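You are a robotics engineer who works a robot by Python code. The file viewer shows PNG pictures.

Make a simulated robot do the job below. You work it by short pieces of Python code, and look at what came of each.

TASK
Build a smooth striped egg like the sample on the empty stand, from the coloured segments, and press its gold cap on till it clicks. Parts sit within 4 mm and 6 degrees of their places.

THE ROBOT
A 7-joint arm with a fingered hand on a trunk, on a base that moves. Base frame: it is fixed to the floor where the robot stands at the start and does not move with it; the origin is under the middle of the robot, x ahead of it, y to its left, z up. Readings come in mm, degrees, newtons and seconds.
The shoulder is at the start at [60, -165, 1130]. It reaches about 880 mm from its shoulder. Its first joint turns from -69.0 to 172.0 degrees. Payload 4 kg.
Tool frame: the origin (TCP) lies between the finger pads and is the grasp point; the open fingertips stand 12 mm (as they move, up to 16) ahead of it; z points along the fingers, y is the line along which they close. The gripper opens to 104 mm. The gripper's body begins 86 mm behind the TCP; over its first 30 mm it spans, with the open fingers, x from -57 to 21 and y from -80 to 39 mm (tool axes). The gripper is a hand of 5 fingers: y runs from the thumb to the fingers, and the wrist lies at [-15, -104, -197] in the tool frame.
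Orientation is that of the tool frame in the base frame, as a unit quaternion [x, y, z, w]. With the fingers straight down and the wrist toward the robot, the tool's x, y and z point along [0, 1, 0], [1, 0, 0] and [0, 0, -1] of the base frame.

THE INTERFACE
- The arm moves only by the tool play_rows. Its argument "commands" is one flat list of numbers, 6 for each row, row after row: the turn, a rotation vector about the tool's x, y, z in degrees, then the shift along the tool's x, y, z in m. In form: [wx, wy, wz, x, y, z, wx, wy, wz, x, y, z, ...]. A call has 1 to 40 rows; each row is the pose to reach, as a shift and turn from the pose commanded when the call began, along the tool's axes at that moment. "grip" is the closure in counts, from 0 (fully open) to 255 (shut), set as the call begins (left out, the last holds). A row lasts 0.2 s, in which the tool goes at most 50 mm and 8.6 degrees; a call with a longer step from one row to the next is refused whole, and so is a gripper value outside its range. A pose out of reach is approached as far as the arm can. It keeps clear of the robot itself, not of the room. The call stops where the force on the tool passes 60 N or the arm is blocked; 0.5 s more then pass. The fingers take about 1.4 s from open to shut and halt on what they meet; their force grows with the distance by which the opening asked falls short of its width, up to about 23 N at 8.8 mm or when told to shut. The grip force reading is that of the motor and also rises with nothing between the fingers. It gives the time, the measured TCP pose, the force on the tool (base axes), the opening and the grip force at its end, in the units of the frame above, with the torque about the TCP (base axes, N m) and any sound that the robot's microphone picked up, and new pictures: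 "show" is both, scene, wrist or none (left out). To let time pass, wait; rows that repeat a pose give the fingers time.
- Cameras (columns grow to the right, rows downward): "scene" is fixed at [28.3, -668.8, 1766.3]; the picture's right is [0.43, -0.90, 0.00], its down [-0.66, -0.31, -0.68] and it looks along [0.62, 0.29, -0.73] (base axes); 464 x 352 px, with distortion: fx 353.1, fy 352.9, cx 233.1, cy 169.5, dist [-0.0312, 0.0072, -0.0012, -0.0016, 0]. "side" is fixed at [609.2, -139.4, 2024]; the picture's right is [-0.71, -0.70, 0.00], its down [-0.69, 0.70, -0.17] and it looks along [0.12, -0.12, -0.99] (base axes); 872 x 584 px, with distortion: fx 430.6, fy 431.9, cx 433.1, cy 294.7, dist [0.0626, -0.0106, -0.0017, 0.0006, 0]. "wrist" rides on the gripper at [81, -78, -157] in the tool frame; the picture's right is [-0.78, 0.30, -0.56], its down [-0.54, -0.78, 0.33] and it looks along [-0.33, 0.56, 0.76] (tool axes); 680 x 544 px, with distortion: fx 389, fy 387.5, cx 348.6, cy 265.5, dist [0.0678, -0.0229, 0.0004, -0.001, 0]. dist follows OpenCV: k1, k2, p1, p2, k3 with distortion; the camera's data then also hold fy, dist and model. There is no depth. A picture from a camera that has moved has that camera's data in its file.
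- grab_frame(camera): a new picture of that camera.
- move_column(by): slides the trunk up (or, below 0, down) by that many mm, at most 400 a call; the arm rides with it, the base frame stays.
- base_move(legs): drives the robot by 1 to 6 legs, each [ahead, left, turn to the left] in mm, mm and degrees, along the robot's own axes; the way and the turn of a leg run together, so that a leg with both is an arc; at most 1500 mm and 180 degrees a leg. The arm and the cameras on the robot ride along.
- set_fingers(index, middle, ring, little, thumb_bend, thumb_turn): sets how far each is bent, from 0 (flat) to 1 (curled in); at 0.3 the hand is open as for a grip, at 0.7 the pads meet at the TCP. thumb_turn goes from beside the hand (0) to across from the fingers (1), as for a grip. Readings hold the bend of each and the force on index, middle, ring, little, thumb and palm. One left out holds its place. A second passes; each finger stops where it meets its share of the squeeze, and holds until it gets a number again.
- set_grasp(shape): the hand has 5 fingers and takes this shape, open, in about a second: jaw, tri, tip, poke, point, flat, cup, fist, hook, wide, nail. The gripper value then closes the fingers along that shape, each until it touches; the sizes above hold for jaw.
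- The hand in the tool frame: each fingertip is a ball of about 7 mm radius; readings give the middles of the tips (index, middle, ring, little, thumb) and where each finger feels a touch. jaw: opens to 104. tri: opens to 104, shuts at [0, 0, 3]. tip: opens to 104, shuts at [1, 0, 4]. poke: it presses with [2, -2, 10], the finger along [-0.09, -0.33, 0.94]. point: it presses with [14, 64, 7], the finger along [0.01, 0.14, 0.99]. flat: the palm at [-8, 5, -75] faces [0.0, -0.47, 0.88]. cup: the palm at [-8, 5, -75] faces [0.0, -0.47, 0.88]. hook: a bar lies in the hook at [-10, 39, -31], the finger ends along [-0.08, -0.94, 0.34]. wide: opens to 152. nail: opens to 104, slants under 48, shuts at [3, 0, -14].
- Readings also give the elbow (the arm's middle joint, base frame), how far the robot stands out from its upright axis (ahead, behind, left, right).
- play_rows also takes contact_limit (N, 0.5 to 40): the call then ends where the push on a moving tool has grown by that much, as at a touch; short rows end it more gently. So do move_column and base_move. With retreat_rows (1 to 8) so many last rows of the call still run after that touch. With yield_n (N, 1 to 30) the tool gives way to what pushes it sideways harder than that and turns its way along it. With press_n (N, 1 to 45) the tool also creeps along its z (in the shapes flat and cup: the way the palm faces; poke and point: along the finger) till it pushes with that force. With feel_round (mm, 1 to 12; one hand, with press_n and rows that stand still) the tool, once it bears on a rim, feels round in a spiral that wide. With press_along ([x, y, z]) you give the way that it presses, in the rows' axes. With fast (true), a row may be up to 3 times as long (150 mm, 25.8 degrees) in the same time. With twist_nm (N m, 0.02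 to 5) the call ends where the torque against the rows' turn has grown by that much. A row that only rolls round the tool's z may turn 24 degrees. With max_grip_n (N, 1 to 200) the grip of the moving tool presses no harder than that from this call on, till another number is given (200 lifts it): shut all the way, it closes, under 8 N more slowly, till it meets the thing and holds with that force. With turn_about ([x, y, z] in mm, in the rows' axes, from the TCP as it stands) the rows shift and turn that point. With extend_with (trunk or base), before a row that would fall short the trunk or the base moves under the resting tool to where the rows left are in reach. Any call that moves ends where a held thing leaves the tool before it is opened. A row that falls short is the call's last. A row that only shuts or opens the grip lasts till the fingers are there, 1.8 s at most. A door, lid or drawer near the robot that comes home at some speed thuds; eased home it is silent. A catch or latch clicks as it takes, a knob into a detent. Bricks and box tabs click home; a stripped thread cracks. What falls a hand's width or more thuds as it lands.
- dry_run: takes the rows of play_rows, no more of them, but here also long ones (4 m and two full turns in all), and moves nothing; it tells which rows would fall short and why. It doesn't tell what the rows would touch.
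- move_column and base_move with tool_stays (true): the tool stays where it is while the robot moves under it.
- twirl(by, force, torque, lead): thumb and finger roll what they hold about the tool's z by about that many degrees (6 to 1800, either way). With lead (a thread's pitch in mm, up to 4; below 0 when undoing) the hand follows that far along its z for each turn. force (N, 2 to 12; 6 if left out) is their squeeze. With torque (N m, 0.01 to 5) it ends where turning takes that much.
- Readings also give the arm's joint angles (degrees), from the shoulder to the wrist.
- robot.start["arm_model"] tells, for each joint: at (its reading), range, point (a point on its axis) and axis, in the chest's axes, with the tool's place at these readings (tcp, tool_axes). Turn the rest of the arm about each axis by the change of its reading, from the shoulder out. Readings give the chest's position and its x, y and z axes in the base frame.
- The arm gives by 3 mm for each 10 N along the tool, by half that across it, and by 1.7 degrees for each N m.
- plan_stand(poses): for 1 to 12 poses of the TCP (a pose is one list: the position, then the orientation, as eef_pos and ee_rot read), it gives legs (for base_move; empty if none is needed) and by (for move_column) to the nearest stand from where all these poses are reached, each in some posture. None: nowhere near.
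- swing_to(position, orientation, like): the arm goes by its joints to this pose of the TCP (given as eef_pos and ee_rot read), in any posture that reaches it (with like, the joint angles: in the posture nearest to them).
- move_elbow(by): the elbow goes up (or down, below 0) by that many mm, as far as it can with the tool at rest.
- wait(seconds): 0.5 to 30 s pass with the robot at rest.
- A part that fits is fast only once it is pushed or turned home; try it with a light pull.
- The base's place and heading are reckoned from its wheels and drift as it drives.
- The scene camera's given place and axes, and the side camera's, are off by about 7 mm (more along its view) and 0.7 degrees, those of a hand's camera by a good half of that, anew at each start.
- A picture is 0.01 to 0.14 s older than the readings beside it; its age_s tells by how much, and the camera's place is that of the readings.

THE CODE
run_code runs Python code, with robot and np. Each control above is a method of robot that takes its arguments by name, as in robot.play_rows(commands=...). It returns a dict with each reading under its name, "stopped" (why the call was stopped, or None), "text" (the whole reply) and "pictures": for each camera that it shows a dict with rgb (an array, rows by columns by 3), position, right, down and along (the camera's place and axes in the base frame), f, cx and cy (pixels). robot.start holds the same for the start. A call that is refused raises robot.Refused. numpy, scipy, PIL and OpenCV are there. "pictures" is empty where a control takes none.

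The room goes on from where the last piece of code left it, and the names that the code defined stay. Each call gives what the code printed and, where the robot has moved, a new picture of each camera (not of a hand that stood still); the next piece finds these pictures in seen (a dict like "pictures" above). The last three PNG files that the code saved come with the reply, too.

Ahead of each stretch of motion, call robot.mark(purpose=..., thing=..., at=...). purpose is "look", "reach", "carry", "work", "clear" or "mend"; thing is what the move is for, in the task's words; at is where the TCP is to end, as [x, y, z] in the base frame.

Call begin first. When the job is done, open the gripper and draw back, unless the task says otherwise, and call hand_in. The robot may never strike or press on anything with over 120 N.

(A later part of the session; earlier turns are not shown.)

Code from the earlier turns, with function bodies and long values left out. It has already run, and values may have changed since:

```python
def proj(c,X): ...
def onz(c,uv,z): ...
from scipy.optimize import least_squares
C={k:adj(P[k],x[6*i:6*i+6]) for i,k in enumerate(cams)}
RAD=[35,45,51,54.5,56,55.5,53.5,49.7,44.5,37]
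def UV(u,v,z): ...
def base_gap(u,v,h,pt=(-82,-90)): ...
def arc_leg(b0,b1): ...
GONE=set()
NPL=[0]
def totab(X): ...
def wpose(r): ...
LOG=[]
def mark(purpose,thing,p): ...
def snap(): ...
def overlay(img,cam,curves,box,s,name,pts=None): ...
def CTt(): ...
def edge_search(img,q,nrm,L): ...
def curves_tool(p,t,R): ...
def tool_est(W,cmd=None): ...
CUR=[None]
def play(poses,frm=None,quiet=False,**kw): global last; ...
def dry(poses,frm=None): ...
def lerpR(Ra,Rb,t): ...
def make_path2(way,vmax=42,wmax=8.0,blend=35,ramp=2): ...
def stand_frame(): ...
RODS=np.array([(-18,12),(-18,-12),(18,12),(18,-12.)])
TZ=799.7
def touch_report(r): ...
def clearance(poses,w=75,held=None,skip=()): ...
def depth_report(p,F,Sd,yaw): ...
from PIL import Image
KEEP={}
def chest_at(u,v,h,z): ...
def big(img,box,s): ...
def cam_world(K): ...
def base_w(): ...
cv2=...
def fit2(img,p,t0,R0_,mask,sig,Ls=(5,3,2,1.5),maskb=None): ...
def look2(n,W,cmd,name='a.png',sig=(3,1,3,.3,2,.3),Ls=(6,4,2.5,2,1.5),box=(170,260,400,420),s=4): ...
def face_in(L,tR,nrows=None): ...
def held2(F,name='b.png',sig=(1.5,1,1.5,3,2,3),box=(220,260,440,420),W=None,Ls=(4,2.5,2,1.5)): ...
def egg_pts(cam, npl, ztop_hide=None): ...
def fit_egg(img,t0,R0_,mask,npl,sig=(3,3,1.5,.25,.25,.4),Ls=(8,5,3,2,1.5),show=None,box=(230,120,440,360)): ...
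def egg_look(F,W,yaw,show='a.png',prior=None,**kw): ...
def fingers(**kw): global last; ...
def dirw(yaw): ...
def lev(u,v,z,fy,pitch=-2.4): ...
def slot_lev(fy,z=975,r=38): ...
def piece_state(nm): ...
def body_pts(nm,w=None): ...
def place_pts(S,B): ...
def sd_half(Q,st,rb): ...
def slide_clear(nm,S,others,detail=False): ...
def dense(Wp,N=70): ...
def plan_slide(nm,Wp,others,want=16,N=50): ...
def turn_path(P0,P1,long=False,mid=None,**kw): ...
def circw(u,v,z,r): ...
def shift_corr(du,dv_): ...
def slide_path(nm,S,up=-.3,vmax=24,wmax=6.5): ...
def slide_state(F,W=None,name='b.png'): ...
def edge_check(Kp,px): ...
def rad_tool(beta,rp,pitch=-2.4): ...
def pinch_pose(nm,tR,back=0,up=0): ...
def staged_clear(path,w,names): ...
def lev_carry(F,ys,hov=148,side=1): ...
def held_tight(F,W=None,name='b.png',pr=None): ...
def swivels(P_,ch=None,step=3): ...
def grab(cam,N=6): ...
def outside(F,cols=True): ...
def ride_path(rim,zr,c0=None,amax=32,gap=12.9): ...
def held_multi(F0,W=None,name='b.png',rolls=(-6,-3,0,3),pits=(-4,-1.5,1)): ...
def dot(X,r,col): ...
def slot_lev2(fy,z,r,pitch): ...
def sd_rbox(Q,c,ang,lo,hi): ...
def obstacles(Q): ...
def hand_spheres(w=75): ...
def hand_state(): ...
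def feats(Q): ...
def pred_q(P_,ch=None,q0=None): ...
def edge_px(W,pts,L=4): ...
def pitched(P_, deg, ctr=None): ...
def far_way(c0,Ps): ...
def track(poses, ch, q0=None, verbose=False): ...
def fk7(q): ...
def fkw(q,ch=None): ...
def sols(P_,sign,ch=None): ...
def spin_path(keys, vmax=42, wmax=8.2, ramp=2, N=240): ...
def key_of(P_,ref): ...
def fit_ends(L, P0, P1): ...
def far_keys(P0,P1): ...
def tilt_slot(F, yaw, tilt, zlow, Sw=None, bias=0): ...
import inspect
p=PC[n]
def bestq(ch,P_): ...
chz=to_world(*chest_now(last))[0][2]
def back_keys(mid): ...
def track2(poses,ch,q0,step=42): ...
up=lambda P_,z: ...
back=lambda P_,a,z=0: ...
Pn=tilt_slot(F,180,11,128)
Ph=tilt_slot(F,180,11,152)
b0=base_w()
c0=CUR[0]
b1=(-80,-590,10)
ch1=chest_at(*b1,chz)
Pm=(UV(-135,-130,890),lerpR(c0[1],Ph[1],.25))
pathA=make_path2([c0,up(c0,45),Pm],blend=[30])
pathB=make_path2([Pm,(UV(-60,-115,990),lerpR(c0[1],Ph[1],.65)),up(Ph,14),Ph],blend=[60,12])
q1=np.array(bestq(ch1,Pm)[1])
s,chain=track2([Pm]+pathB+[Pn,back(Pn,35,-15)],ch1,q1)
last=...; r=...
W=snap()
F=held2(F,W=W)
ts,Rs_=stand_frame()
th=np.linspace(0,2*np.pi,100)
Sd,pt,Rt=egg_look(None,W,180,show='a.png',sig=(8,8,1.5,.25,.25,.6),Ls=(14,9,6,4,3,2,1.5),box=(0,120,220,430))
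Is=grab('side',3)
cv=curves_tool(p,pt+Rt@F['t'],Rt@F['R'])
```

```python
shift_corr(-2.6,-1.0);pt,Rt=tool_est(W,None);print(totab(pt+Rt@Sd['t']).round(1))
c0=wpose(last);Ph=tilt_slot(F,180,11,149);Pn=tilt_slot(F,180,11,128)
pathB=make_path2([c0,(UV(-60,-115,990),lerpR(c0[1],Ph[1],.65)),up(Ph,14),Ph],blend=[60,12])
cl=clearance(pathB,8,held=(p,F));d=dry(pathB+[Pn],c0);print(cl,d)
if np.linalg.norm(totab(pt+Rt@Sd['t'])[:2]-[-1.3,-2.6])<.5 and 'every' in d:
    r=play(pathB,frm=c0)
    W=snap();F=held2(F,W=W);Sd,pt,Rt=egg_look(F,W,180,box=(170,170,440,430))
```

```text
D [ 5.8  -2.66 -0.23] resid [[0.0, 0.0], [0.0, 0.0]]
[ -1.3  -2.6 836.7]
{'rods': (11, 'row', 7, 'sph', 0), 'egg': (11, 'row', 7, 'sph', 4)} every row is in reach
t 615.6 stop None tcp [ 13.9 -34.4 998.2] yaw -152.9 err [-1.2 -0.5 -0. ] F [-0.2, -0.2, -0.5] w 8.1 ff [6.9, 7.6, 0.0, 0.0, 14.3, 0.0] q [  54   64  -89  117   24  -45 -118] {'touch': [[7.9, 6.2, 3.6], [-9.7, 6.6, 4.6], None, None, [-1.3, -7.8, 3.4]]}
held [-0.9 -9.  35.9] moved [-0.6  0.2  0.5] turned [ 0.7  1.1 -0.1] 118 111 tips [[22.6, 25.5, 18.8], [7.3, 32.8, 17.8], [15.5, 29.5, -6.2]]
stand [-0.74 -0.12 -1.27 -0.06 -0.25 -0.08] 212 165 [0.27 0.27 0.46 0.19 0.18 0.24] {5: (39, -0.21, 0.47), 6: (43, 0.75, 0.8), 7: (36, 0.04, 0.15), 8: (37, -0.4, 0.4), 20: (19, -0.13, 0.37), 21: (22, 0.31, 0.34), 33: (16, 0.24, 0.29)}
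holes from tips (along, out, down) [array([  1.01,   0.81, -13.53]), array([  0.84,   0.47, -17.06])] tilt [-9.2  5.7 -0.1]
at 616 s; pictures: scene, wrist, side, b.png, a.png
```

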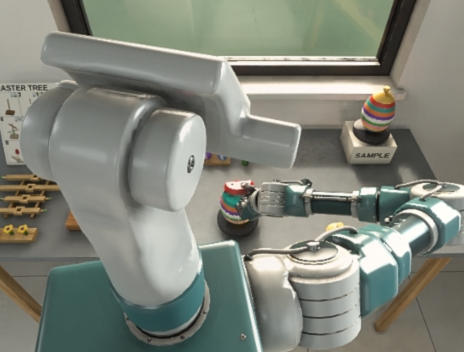

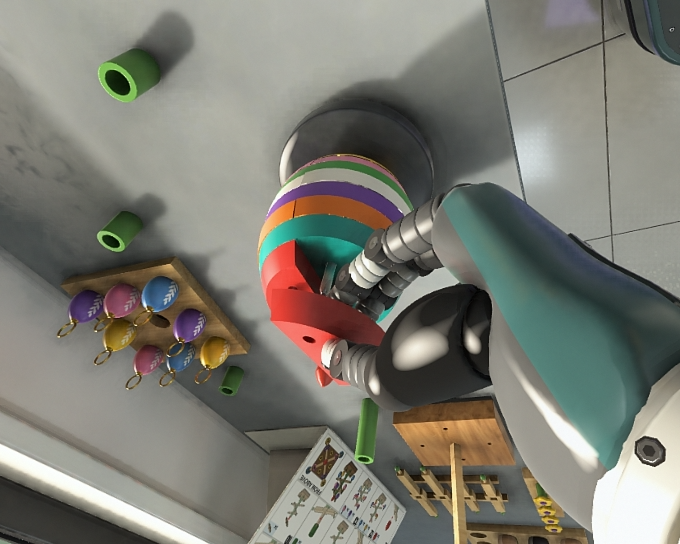

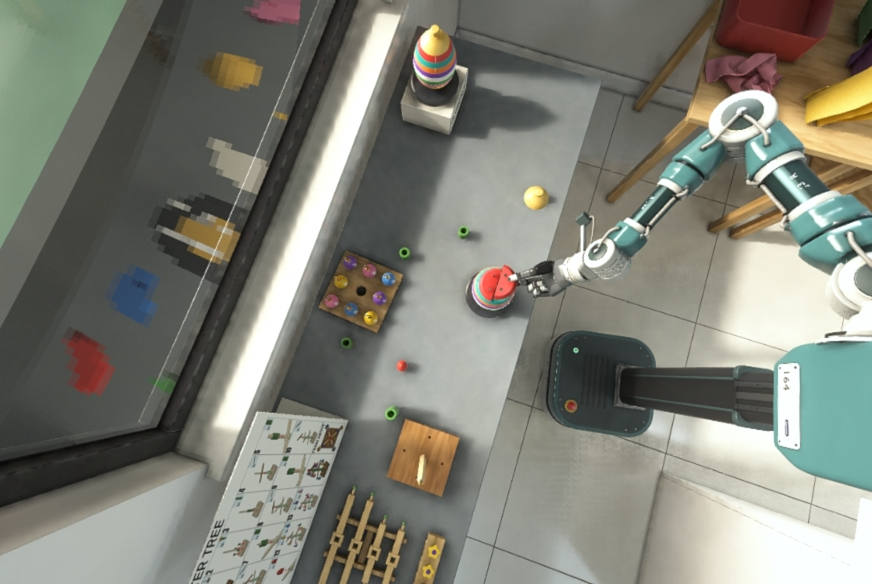

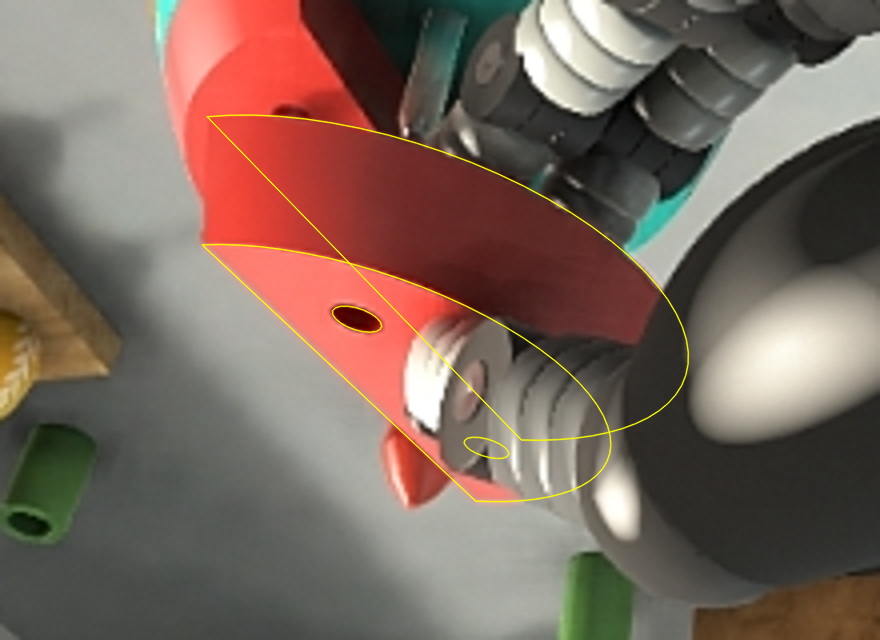

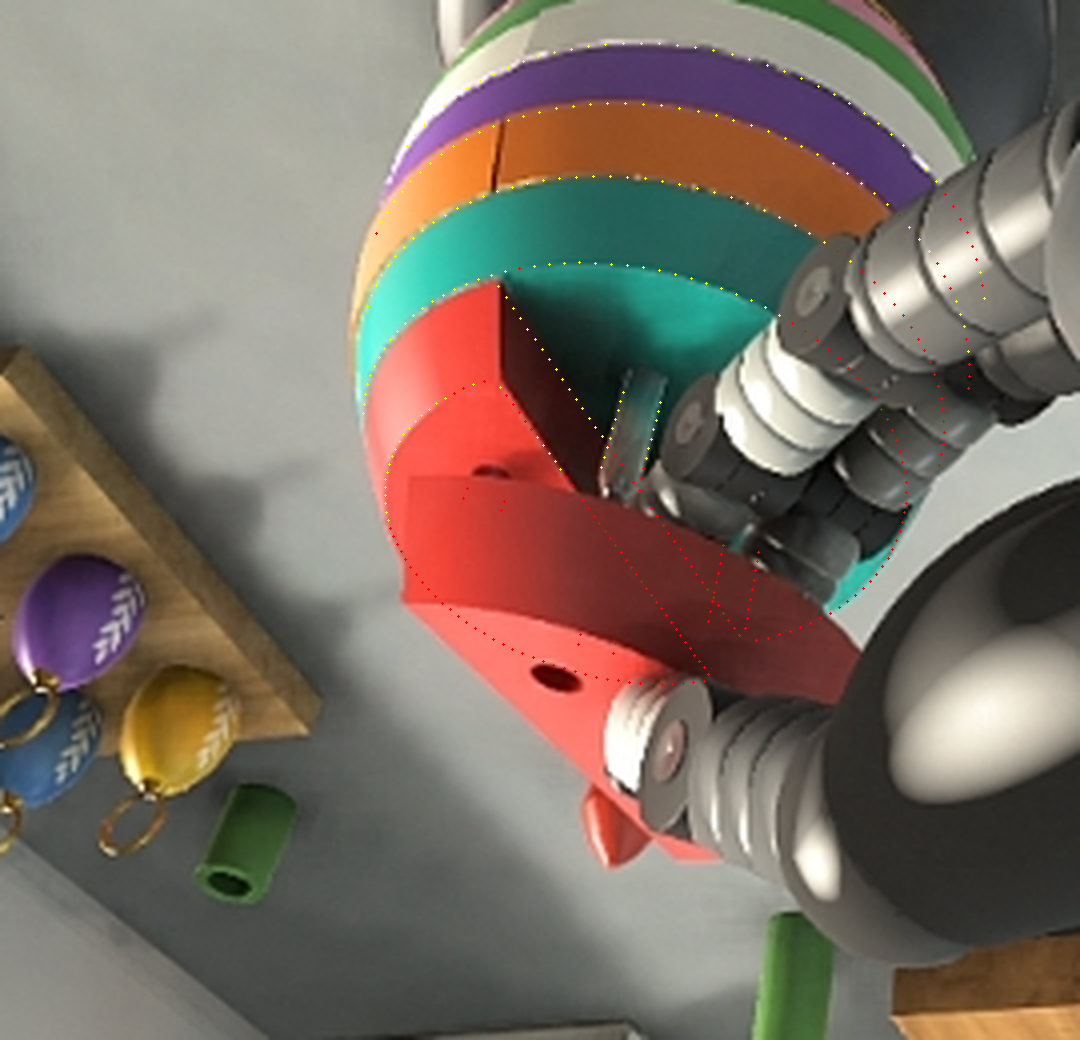

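```python
Sw=(pt+Rt@Sd['t'],Rt@Sd['R'])
print('thumb touch in piece',(F['R'].T@(np.array(last['touch'][4])-F['t'])).round(1))
for tl,zl in((11,129),(12,128.5),(13,128)):
    t,R=tilt_slot(F,180,tl,zl,Sw=Sw,bias=.5);S_=lambda x:(Sw[1].T@(t+R@x-Sw[0])).round(1)
    print(tl,'holes',[S_(F['t']+F['R']@[s*p['half'],p['off'],14]) for s in(-1,1)],'chord',[S_(F['t']+F['R']@[s*36.5,0,14]) for s in(-1,1)])
    print('   tips',[(S_(np.array(last['fingertips'][k])),np.hypot(*S_(np.array(last['fingertips'][k]))[:2]).round(1)) for k in(0,1)],'knuckle',S_(np.array([-8.1,30.6,-3.6])),np.hypot(*S_(np.array([-8.1,30.6,-3.6]))[:2]).round(1))
print(p['off'],p['half'],RODS,last['fingertips'])
```

```text
thumb touch in piece [14.  29.4 -0.7]
11 holes [array([-17.7, -12.6, 129. ]), array([ 18.2, -12.3, 132. ])] chord [array([-36.1,  -0.9, 125.4]), array([ 36.7,  -0.4, 131.5])]
   tips [(array([ 23. , -26.4, 130. ]), np.float64(35.0)), (array([  7.7, -33.6, 130.9]), np.float64(34.5))] knuckle [ 13.3 -44.8 113.7] 46.7
12 holes [array([-17.7, -12.6, 128.5]), array([ 18.1, -12.3, 131.8])] chord [array([-36. ,  -1. , 124.6]), array([ 36.7,  -0.3, 131.2])]
   tips [(array([ 23. , -26.5, 130.1]), np.float64(35.1)), (array([  7.7, -33.6, 131. ]), np.float64(34.5))] knuckle [ 13.4 -45.1 114. ] 47.0
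13 holes [array([-17.7, -12.6, 128. ]), array([ 18.1, -12.3, 131.6])] chord [array([-36. ,  -1.1, 123.7]), array([ 36.7,  -0.3, 131. ])]
   tips [(array([ 23. , -26.4, 130.1]), np.float64(35.0)), (array([  7.7, -33.5, 131. ]), np.float64(34.4))] knuckle [ 13.5 -45.3 114.2] 47.3
12 18 [[-18.  12.]
 [-18. -12.]
 [ 18.  12.]
 [ 18. -12.]] [[8.4, 11.5, 4.2], [-8.5, 10.8, 4.3], [-24.6, -4.7, -65.5], [-36.9, -5.5, -69.4], [-0.1, -13.3, 2.3]]
at 616 s; pictures: none, as the robot has not moved
```

```python
zs=[144,140.5,138.3,136.5,135,133.5,132,130.6,129.2,128]
path=[tilt_slot(F,180,11.5,z,Sw=Sw,bias=.4) for z in zs]
d=dry(path,(pt,Rt));print(d)
if 'every' in d:
    mark('carry','red segment',path[-1][0])
    r=play(path,frm=(pt,Rt),contact_limit=3);touch_report(r)
    W=snap();G=held2(F,W=W);Sd2,pt2,Rt2=egg_look(G,W,180,box=(200,170,440,410));depth_report(p,G,Sd2,180)
```

```text
every row is in reach
t 618.1 stop None tcp [ 12.8 -34.4 975.9] yaw -156.7 err [-1.1  0.6 -0.8] F [0.6, 0.1, 1.8] w 6.7 ff [6.1, 7.3, 0.0, 0.0, 12.3, 0.0] q [  52   63  -90  114   23  -43 -118] {'touch': [[8.9, 6.0, 3.1], [-7.8, 6.1, 5.5], None, None, [-0.3, -8.6, 3.6]]}
 touch 0 [8.9, 6.0, 3.1] dist 1.9 down -59.0; touch 1 [-7.8, 6.1, 5.5] dist 4.0 down -27.0; touch 4 [-0.3, -8.6, 3.6] dist 2.1 down 50.0;
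held [ 0.1 -9.9 35. ] moved [ 1.  -0.9 -1. ] turned [ 0.8 -1.6  0.7] 134 131 tips [[23.3, 26.0, 14.9], [6.8, 34.2, 15.9], [14.7, 29.5, -2.6]]
stand [ 0.42 -1.62  0.55  0.01 -0.2  -0.1 ] 182 142 [0.17 0.2  0.26 0.19 0.15 0.35] {5: (40, -0.32, 0.54), 6: (35, 0.91, 0.92), 7: (32, 0.11, 0.17), 8: (31, -0.29, 0.3), 20: (41, -0.03, 0.06), 21: (3, 0.31, 1.14)}
holes from tips (along, out, down) [array([-0.15, -0.81,  8.45]), array([-0.23, -0.53,  6.17])] tilt [-9.5  3.6  0.8]
hole offsets top [array([-1. , -3.1]), array([-1.1, -2.8])] bottom [array([-0.2, -0.8]), array([-0.2, -0.5])]
at 618 s; pictures: scene, wrist, side, b.png, a.png
```

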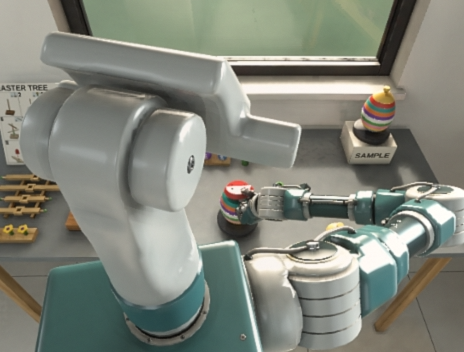

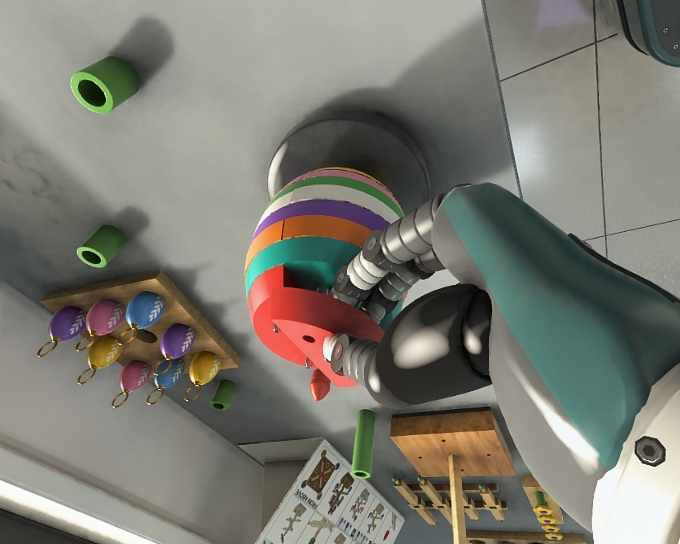

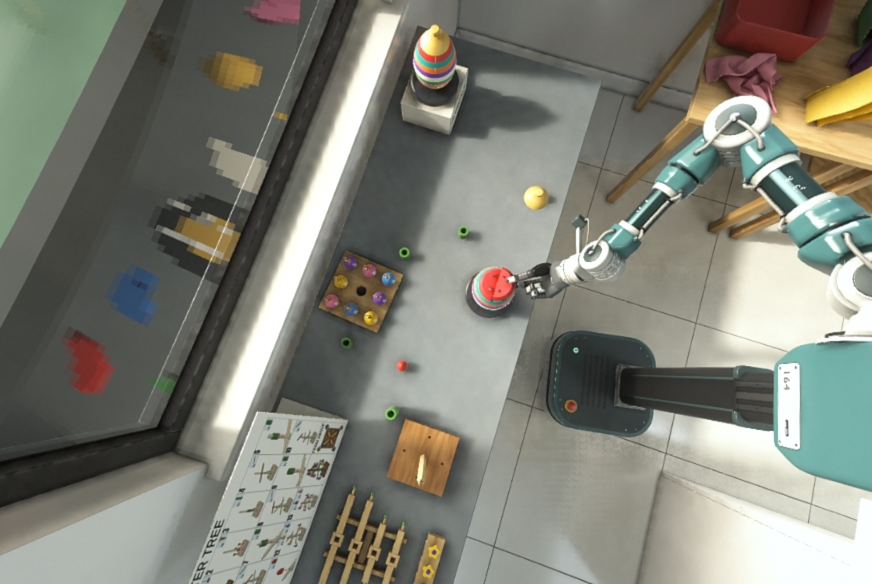

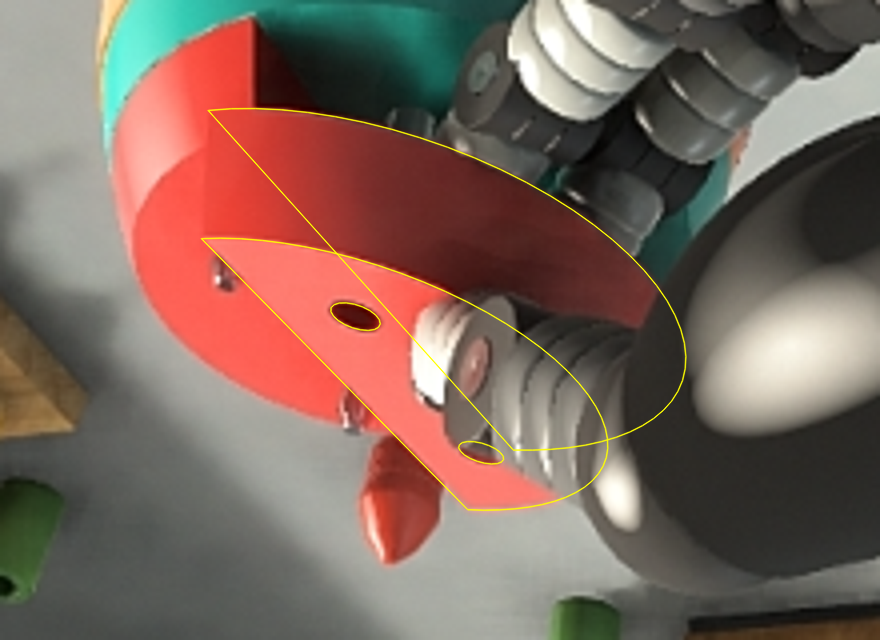

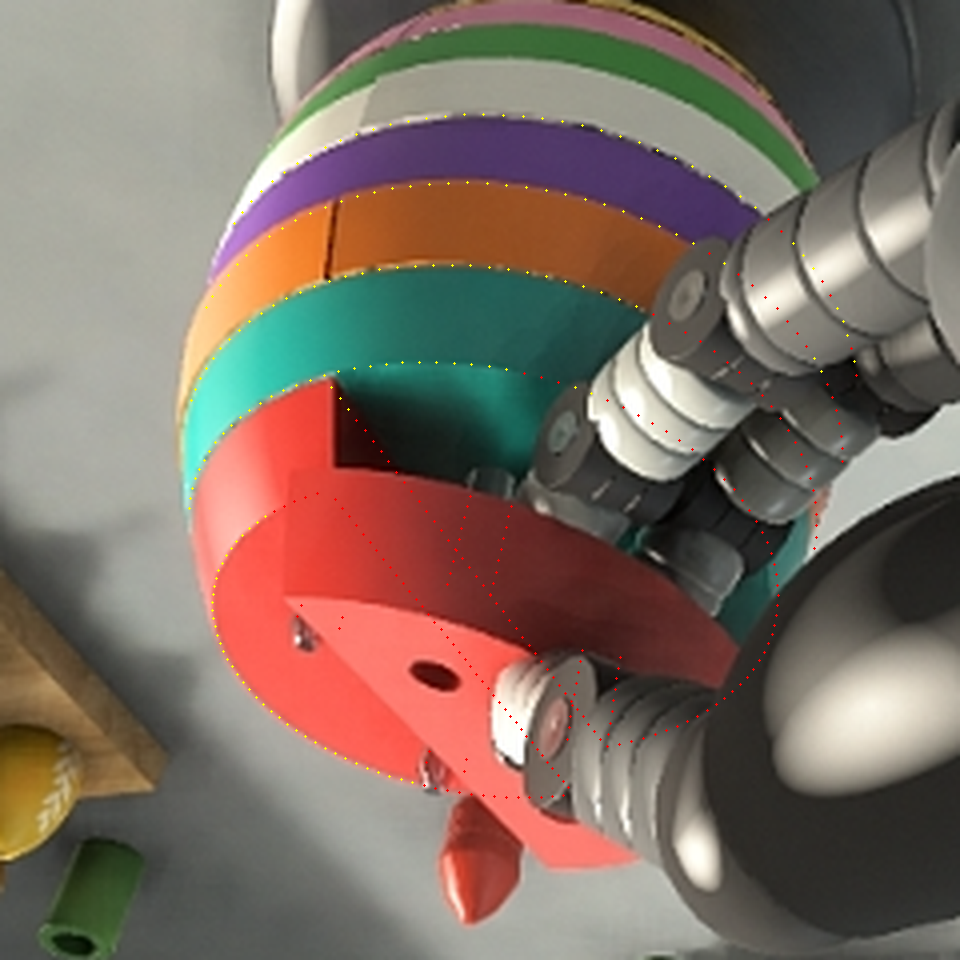

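```python
print(last['bend'],last['fingertips'])
S_=lambda x:(Sd2['R'].T@(np.array(x)-Sd2['t'])).round(1)
for k in(0,1,4): print(k,S_(last['fingertips'][k]))
print('knuckle',S_([-8.1,30.6,-3.6]),'chord',[S_(G['t']+G['R']@[s*36.5,0,14]) for s in(-1,1)])
```

```text
[0.7, 0.7, 1.0, 1.0, 0.68, 1.0] [[9.1, 7.8, 2.6], [-9.3, 8.7, 2.8], [-24.6, -4.7, -65.5], [-36.7, -5.9, -70.0], [-0.1, -9.8, 1.9]]
0 [ 22.9 -25.5 131.5]
1 [  6.3 -33.6 130.9]
4 [ 13.1 -26.  148.9]
knuckle [ 12.3 -43.8 111.3] chord [array([-36.4,   0.8, 124.4]), array([ 36.5,   0.2, 129. ])]
at 618 s; pictures: none, as the robot has not moved
```

```python
mark('clear','red segment',wpose(last)[0])
fingers(thumb_bend=0.57);print(last.get('touch'))
W=snap()
G2=held_multi(G,W,rolls=(-4,0,4),pits=(-11,-8,-5,-2,1))
Sd3,pt3,Rt3=egg_look(G2,W,180,box=(200,170,440,410))
depth_report(p,G2,Sd3,180)
S_=lambda x:(Sd3['R'].T@(np.array(x)-Sd3['t'])).round(1)
for k in(0,1,4): print(k,S_(last['fingertips'][k]))
print('chord',[S_(G2['t']+G2['R']@[s*36.5,0,14]) for s in(-1,1)])
```

```text
t 619.2 [0.69, 0.7, 1.0, 1.0, 0.58, 1.0] [8.9, 7.9, 4.3] [-9.3, 8.9, 2.4] [-2.3, -24.4, 2.3] [0.1, 0.8, 0.1, 0.1, 0.0, 0.0] [0.2, -0.1, -0.2]
[None, [-9.7, 29.8, -1.8], None, None, None]
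[115, 115, 115, 115, 113, 109, 108, 105, 79, 75, 66, 58, 49, 37, 36]
held [-0.  -9.3 36.7] moved [-0.1  0.6  1.7] turned(tool axes) [-6.4 -0.1 -0.8] 119 115 tips [[22.1, 24.5, 18.3], [6.7, 34.4, 19.1], [13.7, 32.0, -14.1]]
stand [ 0.4  -1.53  0.72 -0.03 -0.15 -0.38] 185 138 [0.18 0.2  0.27 0.18 0.15 0.34] {5: (41, -0.44, 0.65), 6: (34, 0.94, 1.02), 7: (32, 0.01, 0.25), 8: (32, -0.25, 0.27), 20: (40, 0.0, 0.07), 21: (5, 0.9, 0.9), 33: (1, 1.56, 1.56)}
holes from tips (along, out, down) [array([-0.07, -0.69,  9.56]), array([-0.36, -1.12,  5.05])] tilt [-14.9   7.2   0.3]
hole offsets top [array([-1.8, -4.3]), array([-2.1, -4.7])] bottom [array([-0.1, -0.7]), array([-0.4, -1.1])]
0 [ 22.  -24.  130.6]
1 [  6.6 -34.  130.3]
4 [  9.5 -23.1 162.5]
chord [array([-36.2,   0.1, 121. ]), array([ 36.2,   0.9, 130.2])]
at 619 s; pictures: scene, wrist, side, b.png, a.png
```

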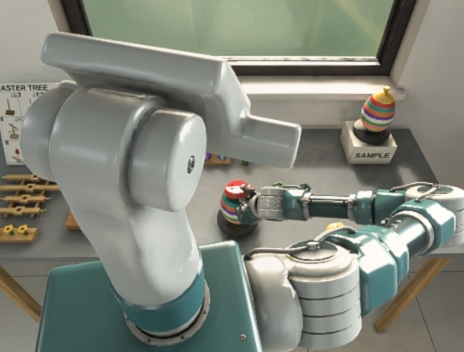

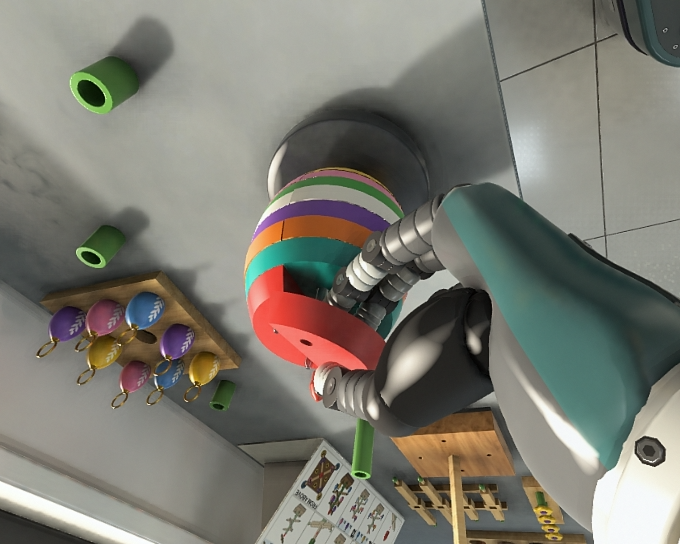

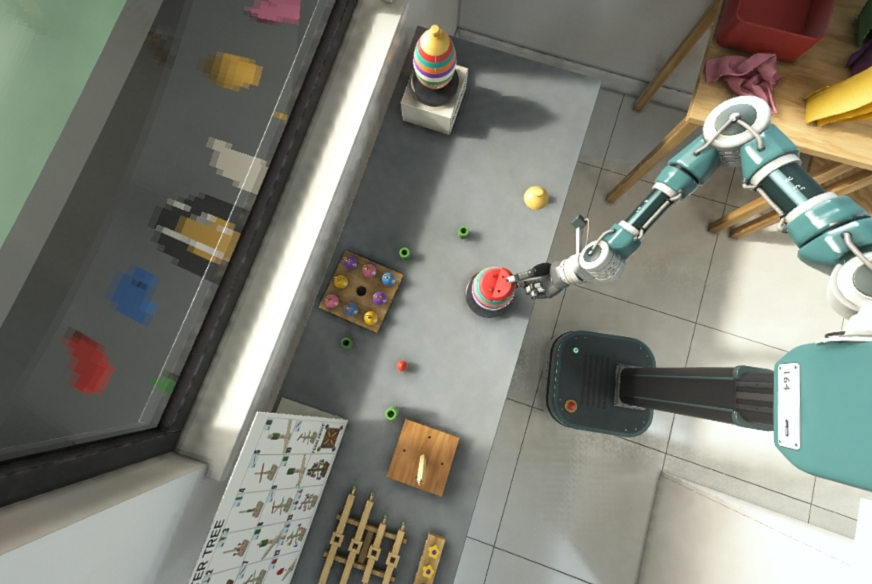

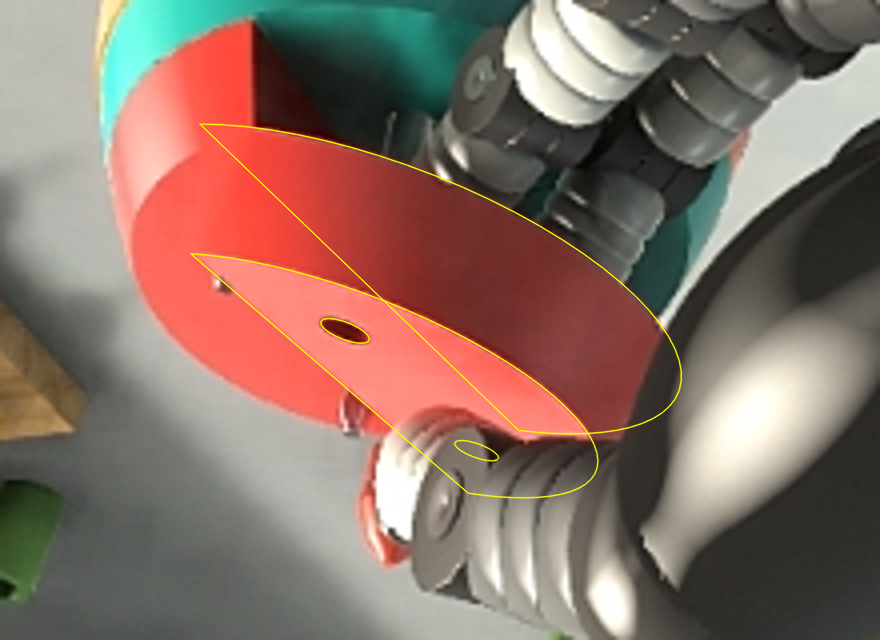

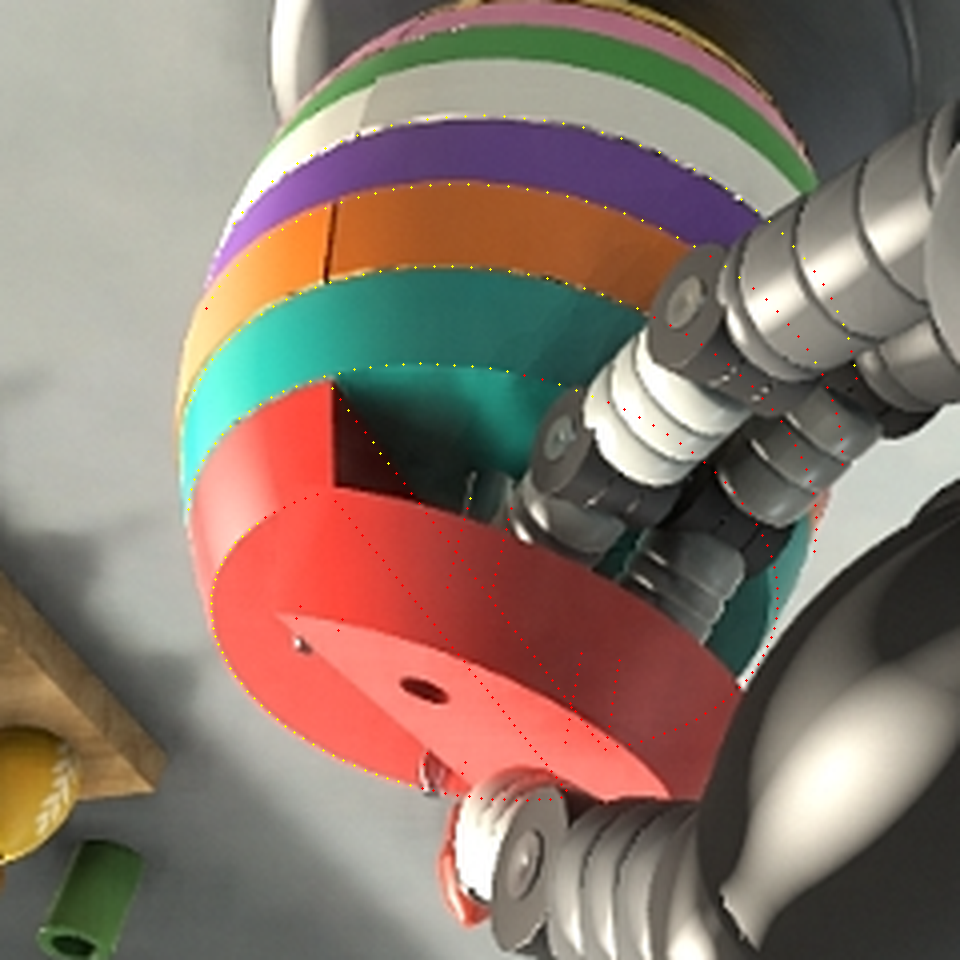

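```python
c0=wpose(last);Rs_=Rt3@Sd3['R'];out=Rs_@[.34,-.94,0];out[2]=0
pr=[(0.9,-.2),(2.3,-1.1),(4.2,-2.5),(6.5,-4.2),(9,-6.1),(12,-8.3),(15,-10.5),(18.5,-12.8),(22.5,-14.5),(28,-15),(35,-15)]
path=[(c0[0]+out*a_+[0,0,z],c0[1]) for a_,z in pr]
print(dry(path,c0))
mark('clear','red segment',path[-1][0])
r=play(path,frm=c0,contact_limit=3.5);touch_report(r)
W=snap();big(W['rgb'],(200,150,440,400),4).save('a.png')
```

```text
every row is in reach
t 622.0 stop None tcp [ 26.  -67.7 962. ] yaw -156.7 err [ 0.5 -1.7  1.5] F [-0.8, -0.2, 0.6] w 21.0 ff [0.1, 0.0, 0.0, 0.1, 0.0, 0.0] q [  47   66  -90  118   16  -42 -113] {}
at 622 s; pictures: scene, wrist, side, a.png
```

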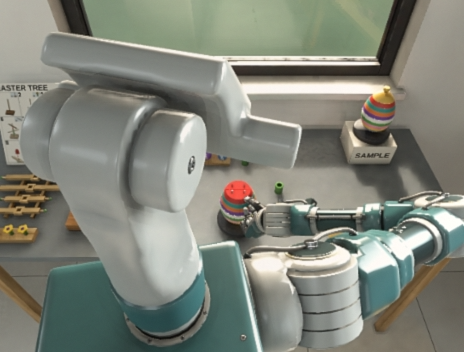

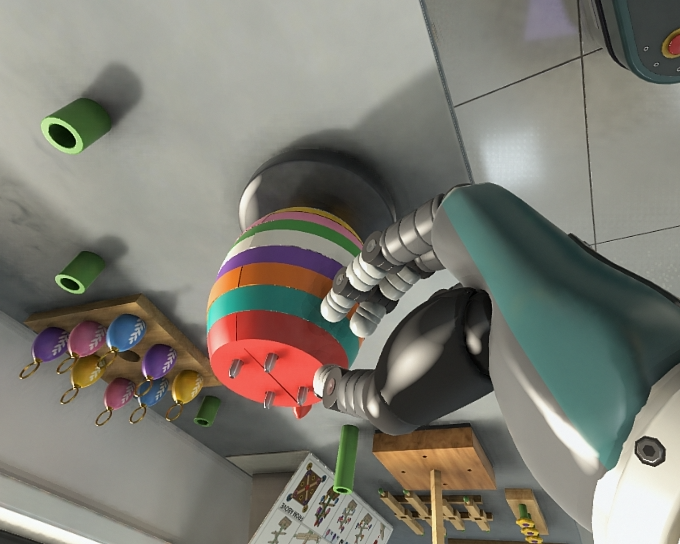

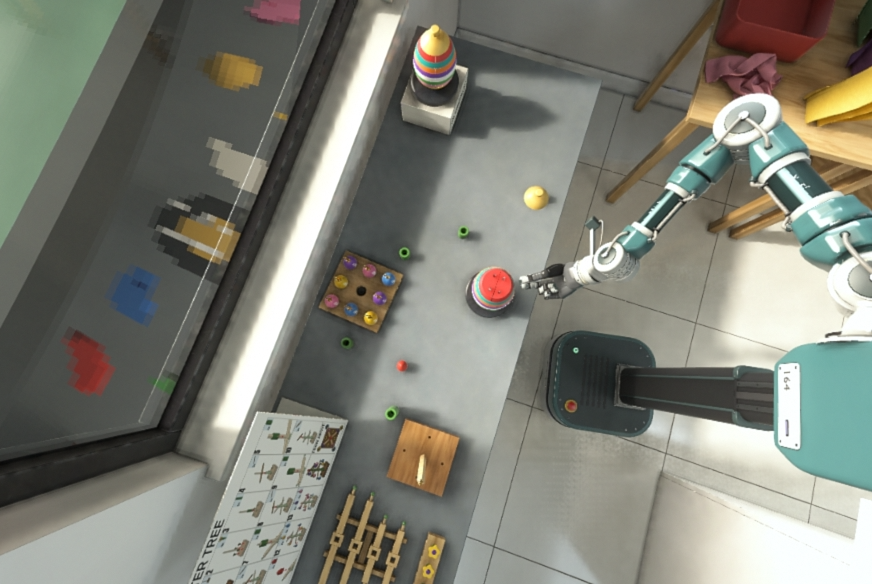

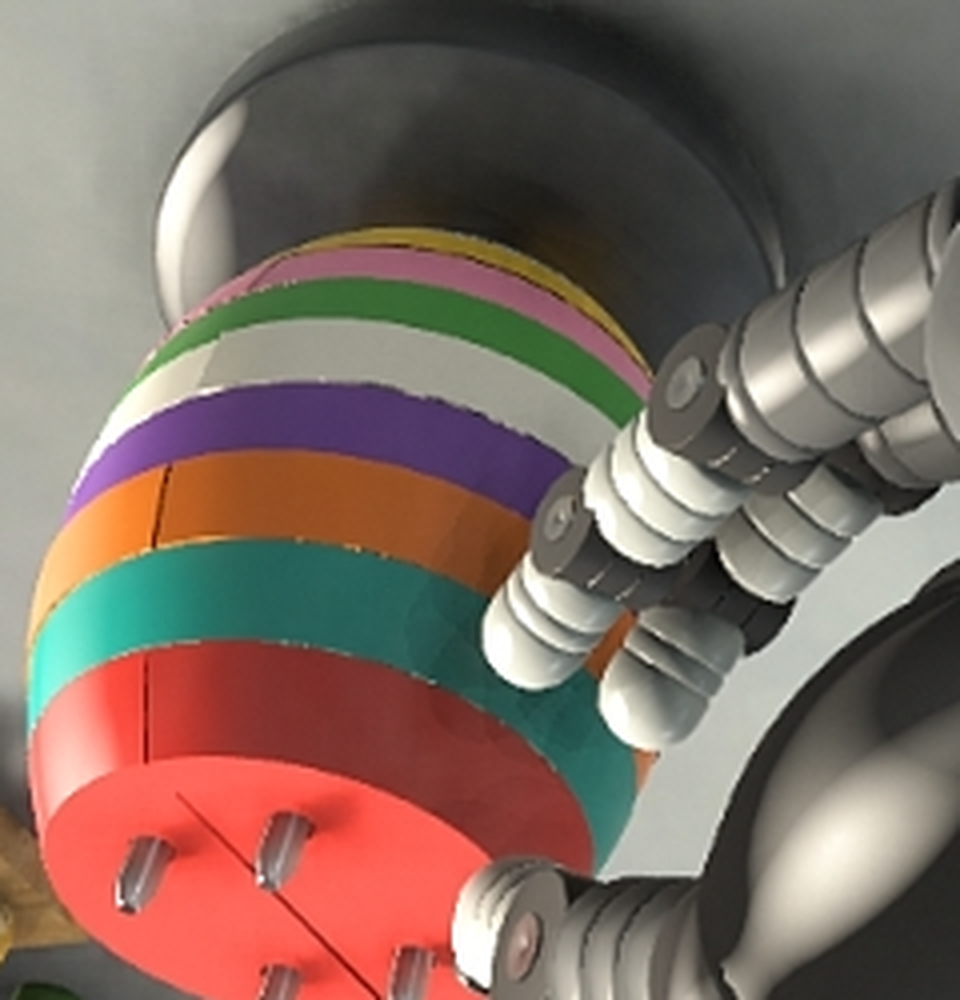

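```python
GONE.add('redA');NPL[0]=18
SdE,ptE,RtE=egg_look(None,W,0,show=None);SwE=(ptE+RtE@SdE['t'],RtE@SdE['R']);print(totab(SwE[0]).round(1))
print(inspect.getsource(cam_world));print(list(KEEP.keys()))
ims=[]
for k in ['tealA_hov','tealA_low','tealA_end','cap_side','cap_side2']:
    Wk,pk,Rk=KEEP[k];c=cam_world(pk,Rk) if len(inspect.signature(cam_world).parameters)==2 else cam_world(*KEEP[k])
    q=proj(c,UV(322,-46,818)[None])[0];d=np.linalg.norm(c['position']-UV(322,-46,818));print(k,q.round(),totab(c['position']).round(),round(d))
    x,y=q.astype(int);h=75;I=np.pad(Wk['rgb'],((h,h),(h,h),(0,0)))[y:y+2*h,x:x+2*h];ims.append(cv2.resize(I,None,fx=3.4,fy=3.4,interpolation=cv2.INTER_CUBIC))
ims.append(ims[0]*0)
Image.fromarray(np.vstack([np.hstack(ims[:3]),np.hstack(ims[3:])])).save('a.png')
```

```text
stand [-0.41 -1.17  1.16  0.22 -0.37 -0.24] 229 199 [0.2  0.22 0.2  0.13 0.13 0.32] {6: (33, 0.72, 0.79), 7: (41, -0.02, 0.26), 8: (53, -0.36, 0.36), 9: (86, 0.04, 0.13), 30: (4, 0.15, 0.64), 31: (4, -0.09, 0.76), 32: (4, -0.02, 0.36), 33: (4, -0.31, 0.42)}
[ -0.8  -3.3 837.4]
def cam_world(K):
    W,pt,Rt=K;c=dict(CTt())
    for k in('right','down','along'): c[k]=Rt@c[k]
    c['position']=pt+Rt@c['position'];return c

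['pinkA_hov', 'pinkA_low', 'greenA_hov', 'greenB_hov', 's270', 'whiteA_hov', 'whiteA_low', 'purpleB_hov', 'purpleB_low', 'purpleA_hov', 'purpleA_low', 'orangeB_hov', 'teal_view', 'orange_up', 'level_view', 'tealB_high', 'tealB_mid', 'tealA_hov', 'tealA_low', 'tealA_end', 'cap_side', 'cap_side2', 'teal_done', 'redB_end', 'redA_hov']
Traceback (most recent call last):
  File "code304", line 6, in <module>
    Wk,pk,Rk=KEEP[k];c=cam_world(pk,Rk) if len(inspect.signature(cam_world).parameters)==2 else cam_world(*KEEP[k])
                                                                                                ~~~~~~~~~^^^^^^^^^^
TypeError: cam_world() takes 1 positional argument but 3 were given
at 622 s; pictures: none, as the robot has not moved
```

```python
KEEP['red_done']=(W,ptE,RtE)
ims=[]
for k in ['tealA_hov','tealA_low','tealA_end','cap_side','cap_side2']:
    Wk=KEEP[k][0];c=cam_world(KEEP[k])
    q=proj(c,UV(322,-46,818)[None])[0];d=np.linalg.norm(c['position']-UV(322,-46,818));print(k,q.round(),totab(c['position']).round(),round(d))
    x,y=q.astype(int);h=80;I=np.pad(Wk['rgb'],((h,h),(h,h),(0,0)))[y:y+2*h,x:x+2*h];ims.append(cv2.resize(I,None,fx=3.2,fy=3.2,interpolation=cv2.INTER_CUBIC))
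ims.append(ims[0]*0)
Image.fromarray(np.vstack([np.hstack(ims[:3]),np.hstack(ims[3:])])).save('a.png')
```

```text
tealA_hov [165. 131.] [ 454.   21. 1003.] 236
tealA_low [172.  92.] [451.  22. 973.] 213
tealA_end [102. 199.] [249.  -9. 973.] 175
cap_side [112. 335.] [ 283. -357.  897.] 323
cap_side2 [118. 317.] [ 288. -312.  897.] 280
at 622 s; pictures: a.png
```

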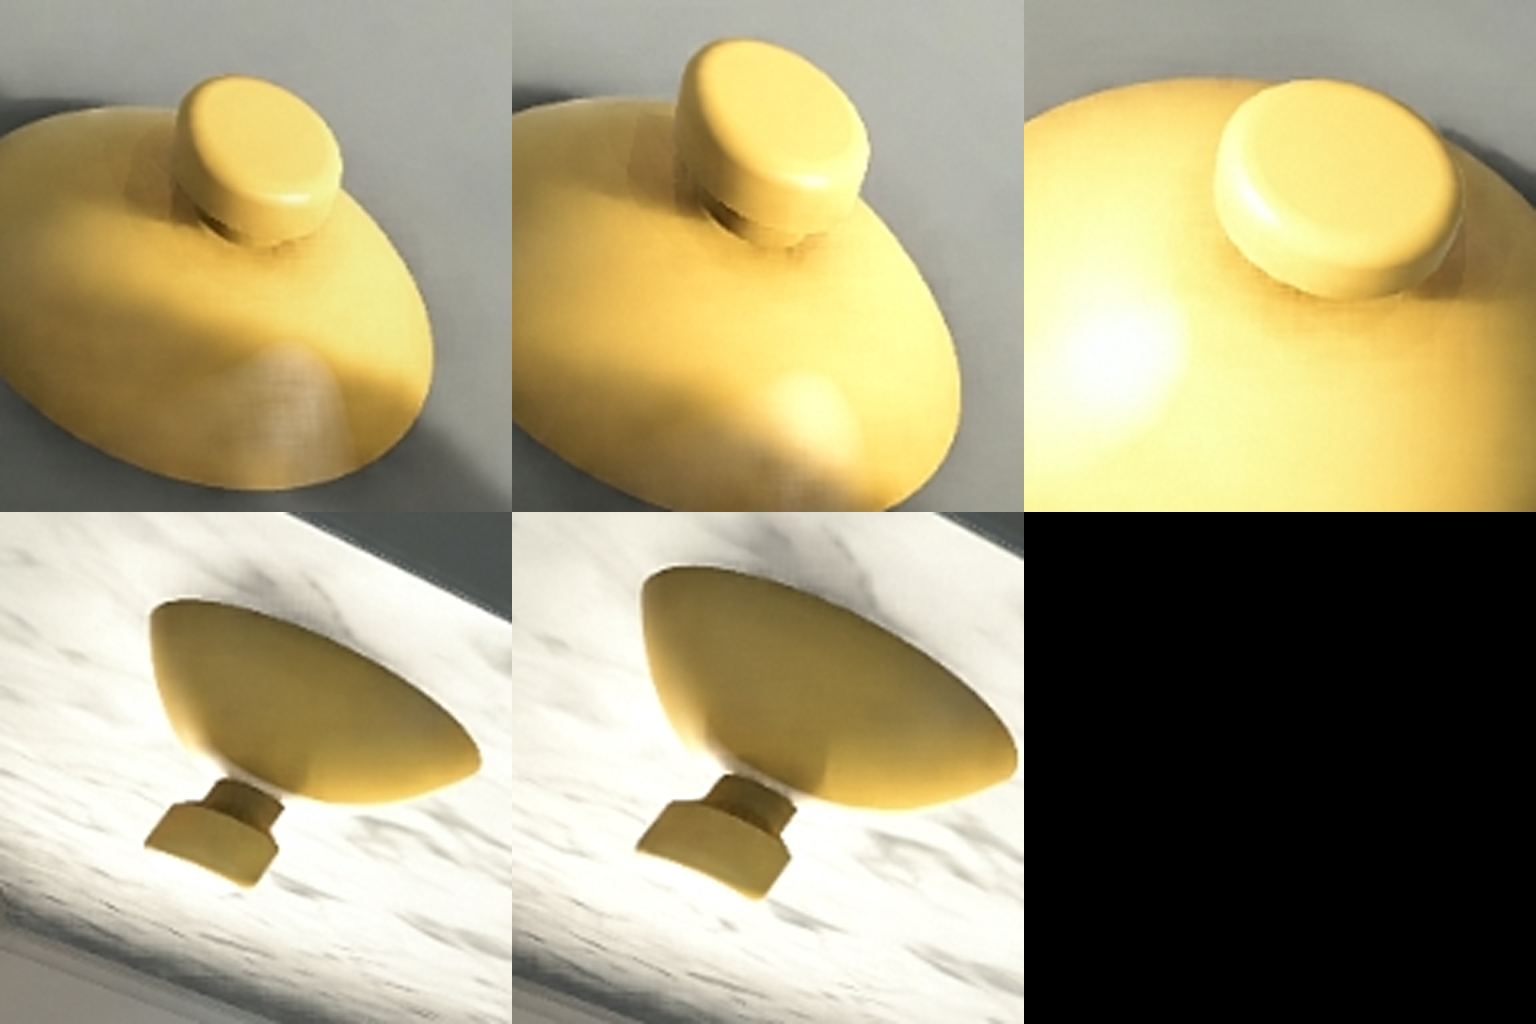

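```python
def circ_fit(img,c,ctr,r,free_r=True,Ls=(12,7,4,2.5,1.5),facing=.05,mask=None,axis=None):
    th=np.linspace(0,2*np.pi,160,endpoint=False);im=img.astype(np.float32);x=np.array([0,0,0.])
    Rr=np.eye(3) if axis is None else axis
    cs=np.c_[np.cos(th),np.sin(th),th*0]@Rr.T;T=np.c_[-np.sin(th),np.cos(th),th*0]@Rr.T
    mod=lambda x:ctr+Rr[:,0]*x[0]+Rr[:,1]*x[1]+(r+x[2])*cs
    for L in Ls:
        X=mod(x);q=proj(c,X);d=proj(c,X+T*.1)-q;d/=np.linalg.norm(d,axis=1,keepdims=True);nrm=np.c_[d[:,1],-d[:,0]]
        v=c['position']-X;v/=np.linalg.norm(v,axis=1,keepdims=True);nn=cs*np.cos(.62)+Rr[:,2]*np.sin(.62)
        o,st=edge_search(im,q,nrm,L);ok=((v*nn).sum(1)>facing)&(st>9)&(np.abs(o)<L+.3)&(q[:,0]>3)&(q[:,0]<676)&(q[:,1]>3)&(q[:,1]<540)
        if mask is not None: qi=np.clip(q.round().astype(int),0,[679,543]);ok&=mask[qi[:,1],qi[:,0]]==0
        tg=q+nrm*o[:,None];f=lambda x:np.r_[((proj(c,mod(x))-tg)*nrm).sum(1)[ok],x[2]*(.01 if free_r else 100)]
        x=least_squares(f,x,loss='cauchy',f_scale=.7).x
    e=f(x)[:-1];return ctr+Rr[:,0]*x[0]+Rr[:,1]*x[1],r+x[2],int(ok.sum()),int((np.abs(e)<.7).sum())
CP={}
for k in ['tealA_hov','tealA_low','tealA_end','cap_side','cap_side2']:
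    c=cam_world(KEEP[k]);o=circ_fit(KEEP[k][0]['rgb'],c,UV(322,-46,TZ),36.5);CP[k]=o;print(k,totab(o[0]).round(1),round(o[1],2),o[2:])
def rect(k,ctr,s=12):
    c=cam_world(KEEP[k]);a=ctr-c['position'];a[2]=0;a/=np.linalg.norm(a);h=np.array([a[1],-a[0],0])
    xs=np.arange(-42,42,1/s);zs=np.arange(52,-12,-1/s);X=ctr+xs[None,:,None]*h+zs[:,None,None]*[0,0,1.]
    q=proj(c,X.reshape(-1,3)).reshape(len(zs),len(xs),2).astype(np.float32);I=cv2.remap(KEEP[k][0]['rgb'],q[...,0],q[...,1],cv2.INTER_CUBIC)
    for z in range(0,50,5): cv2.line(I,(0,(52-z)*s),(I.shape[1],(52-z)*s),(255,0,0),1);cv2.putText(I,str(z),(2,(52-z)*s-2),0,.5,(255,0,0))
    for x in range(-40,41,5): cv2.line(I,((x+42)*s,0),((x+42)*s,I.shape[0]),(0,0,255),1);cv2.putText(I,str(x),((x+42)*s+2,14),0,.45,(0,0,255))
    return I
Image.fromarray(rect('cap_side2',CP['cap_side2'][0])).save('a.png')
Image.fromarray(rect('tealA_low',CP['tealA_low'][0])).save('b.png')
```

```text
tealA_hov [321.5 -51.2 799.7] 36.58 (114, 114)
tealA_low [321.4 -50.6 799.7] 36.45 (105, 105)
tealA_end [320.5 -49.7 799.7] 36.45 (110, 110)
cap_side [319.8 -48.8 799.7] 36.47 (82, 82)
cap_side2 [320.9 -49.  799.7] 36.53 (83, 83)
at 622 s; pictures: a.png, b.png
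```

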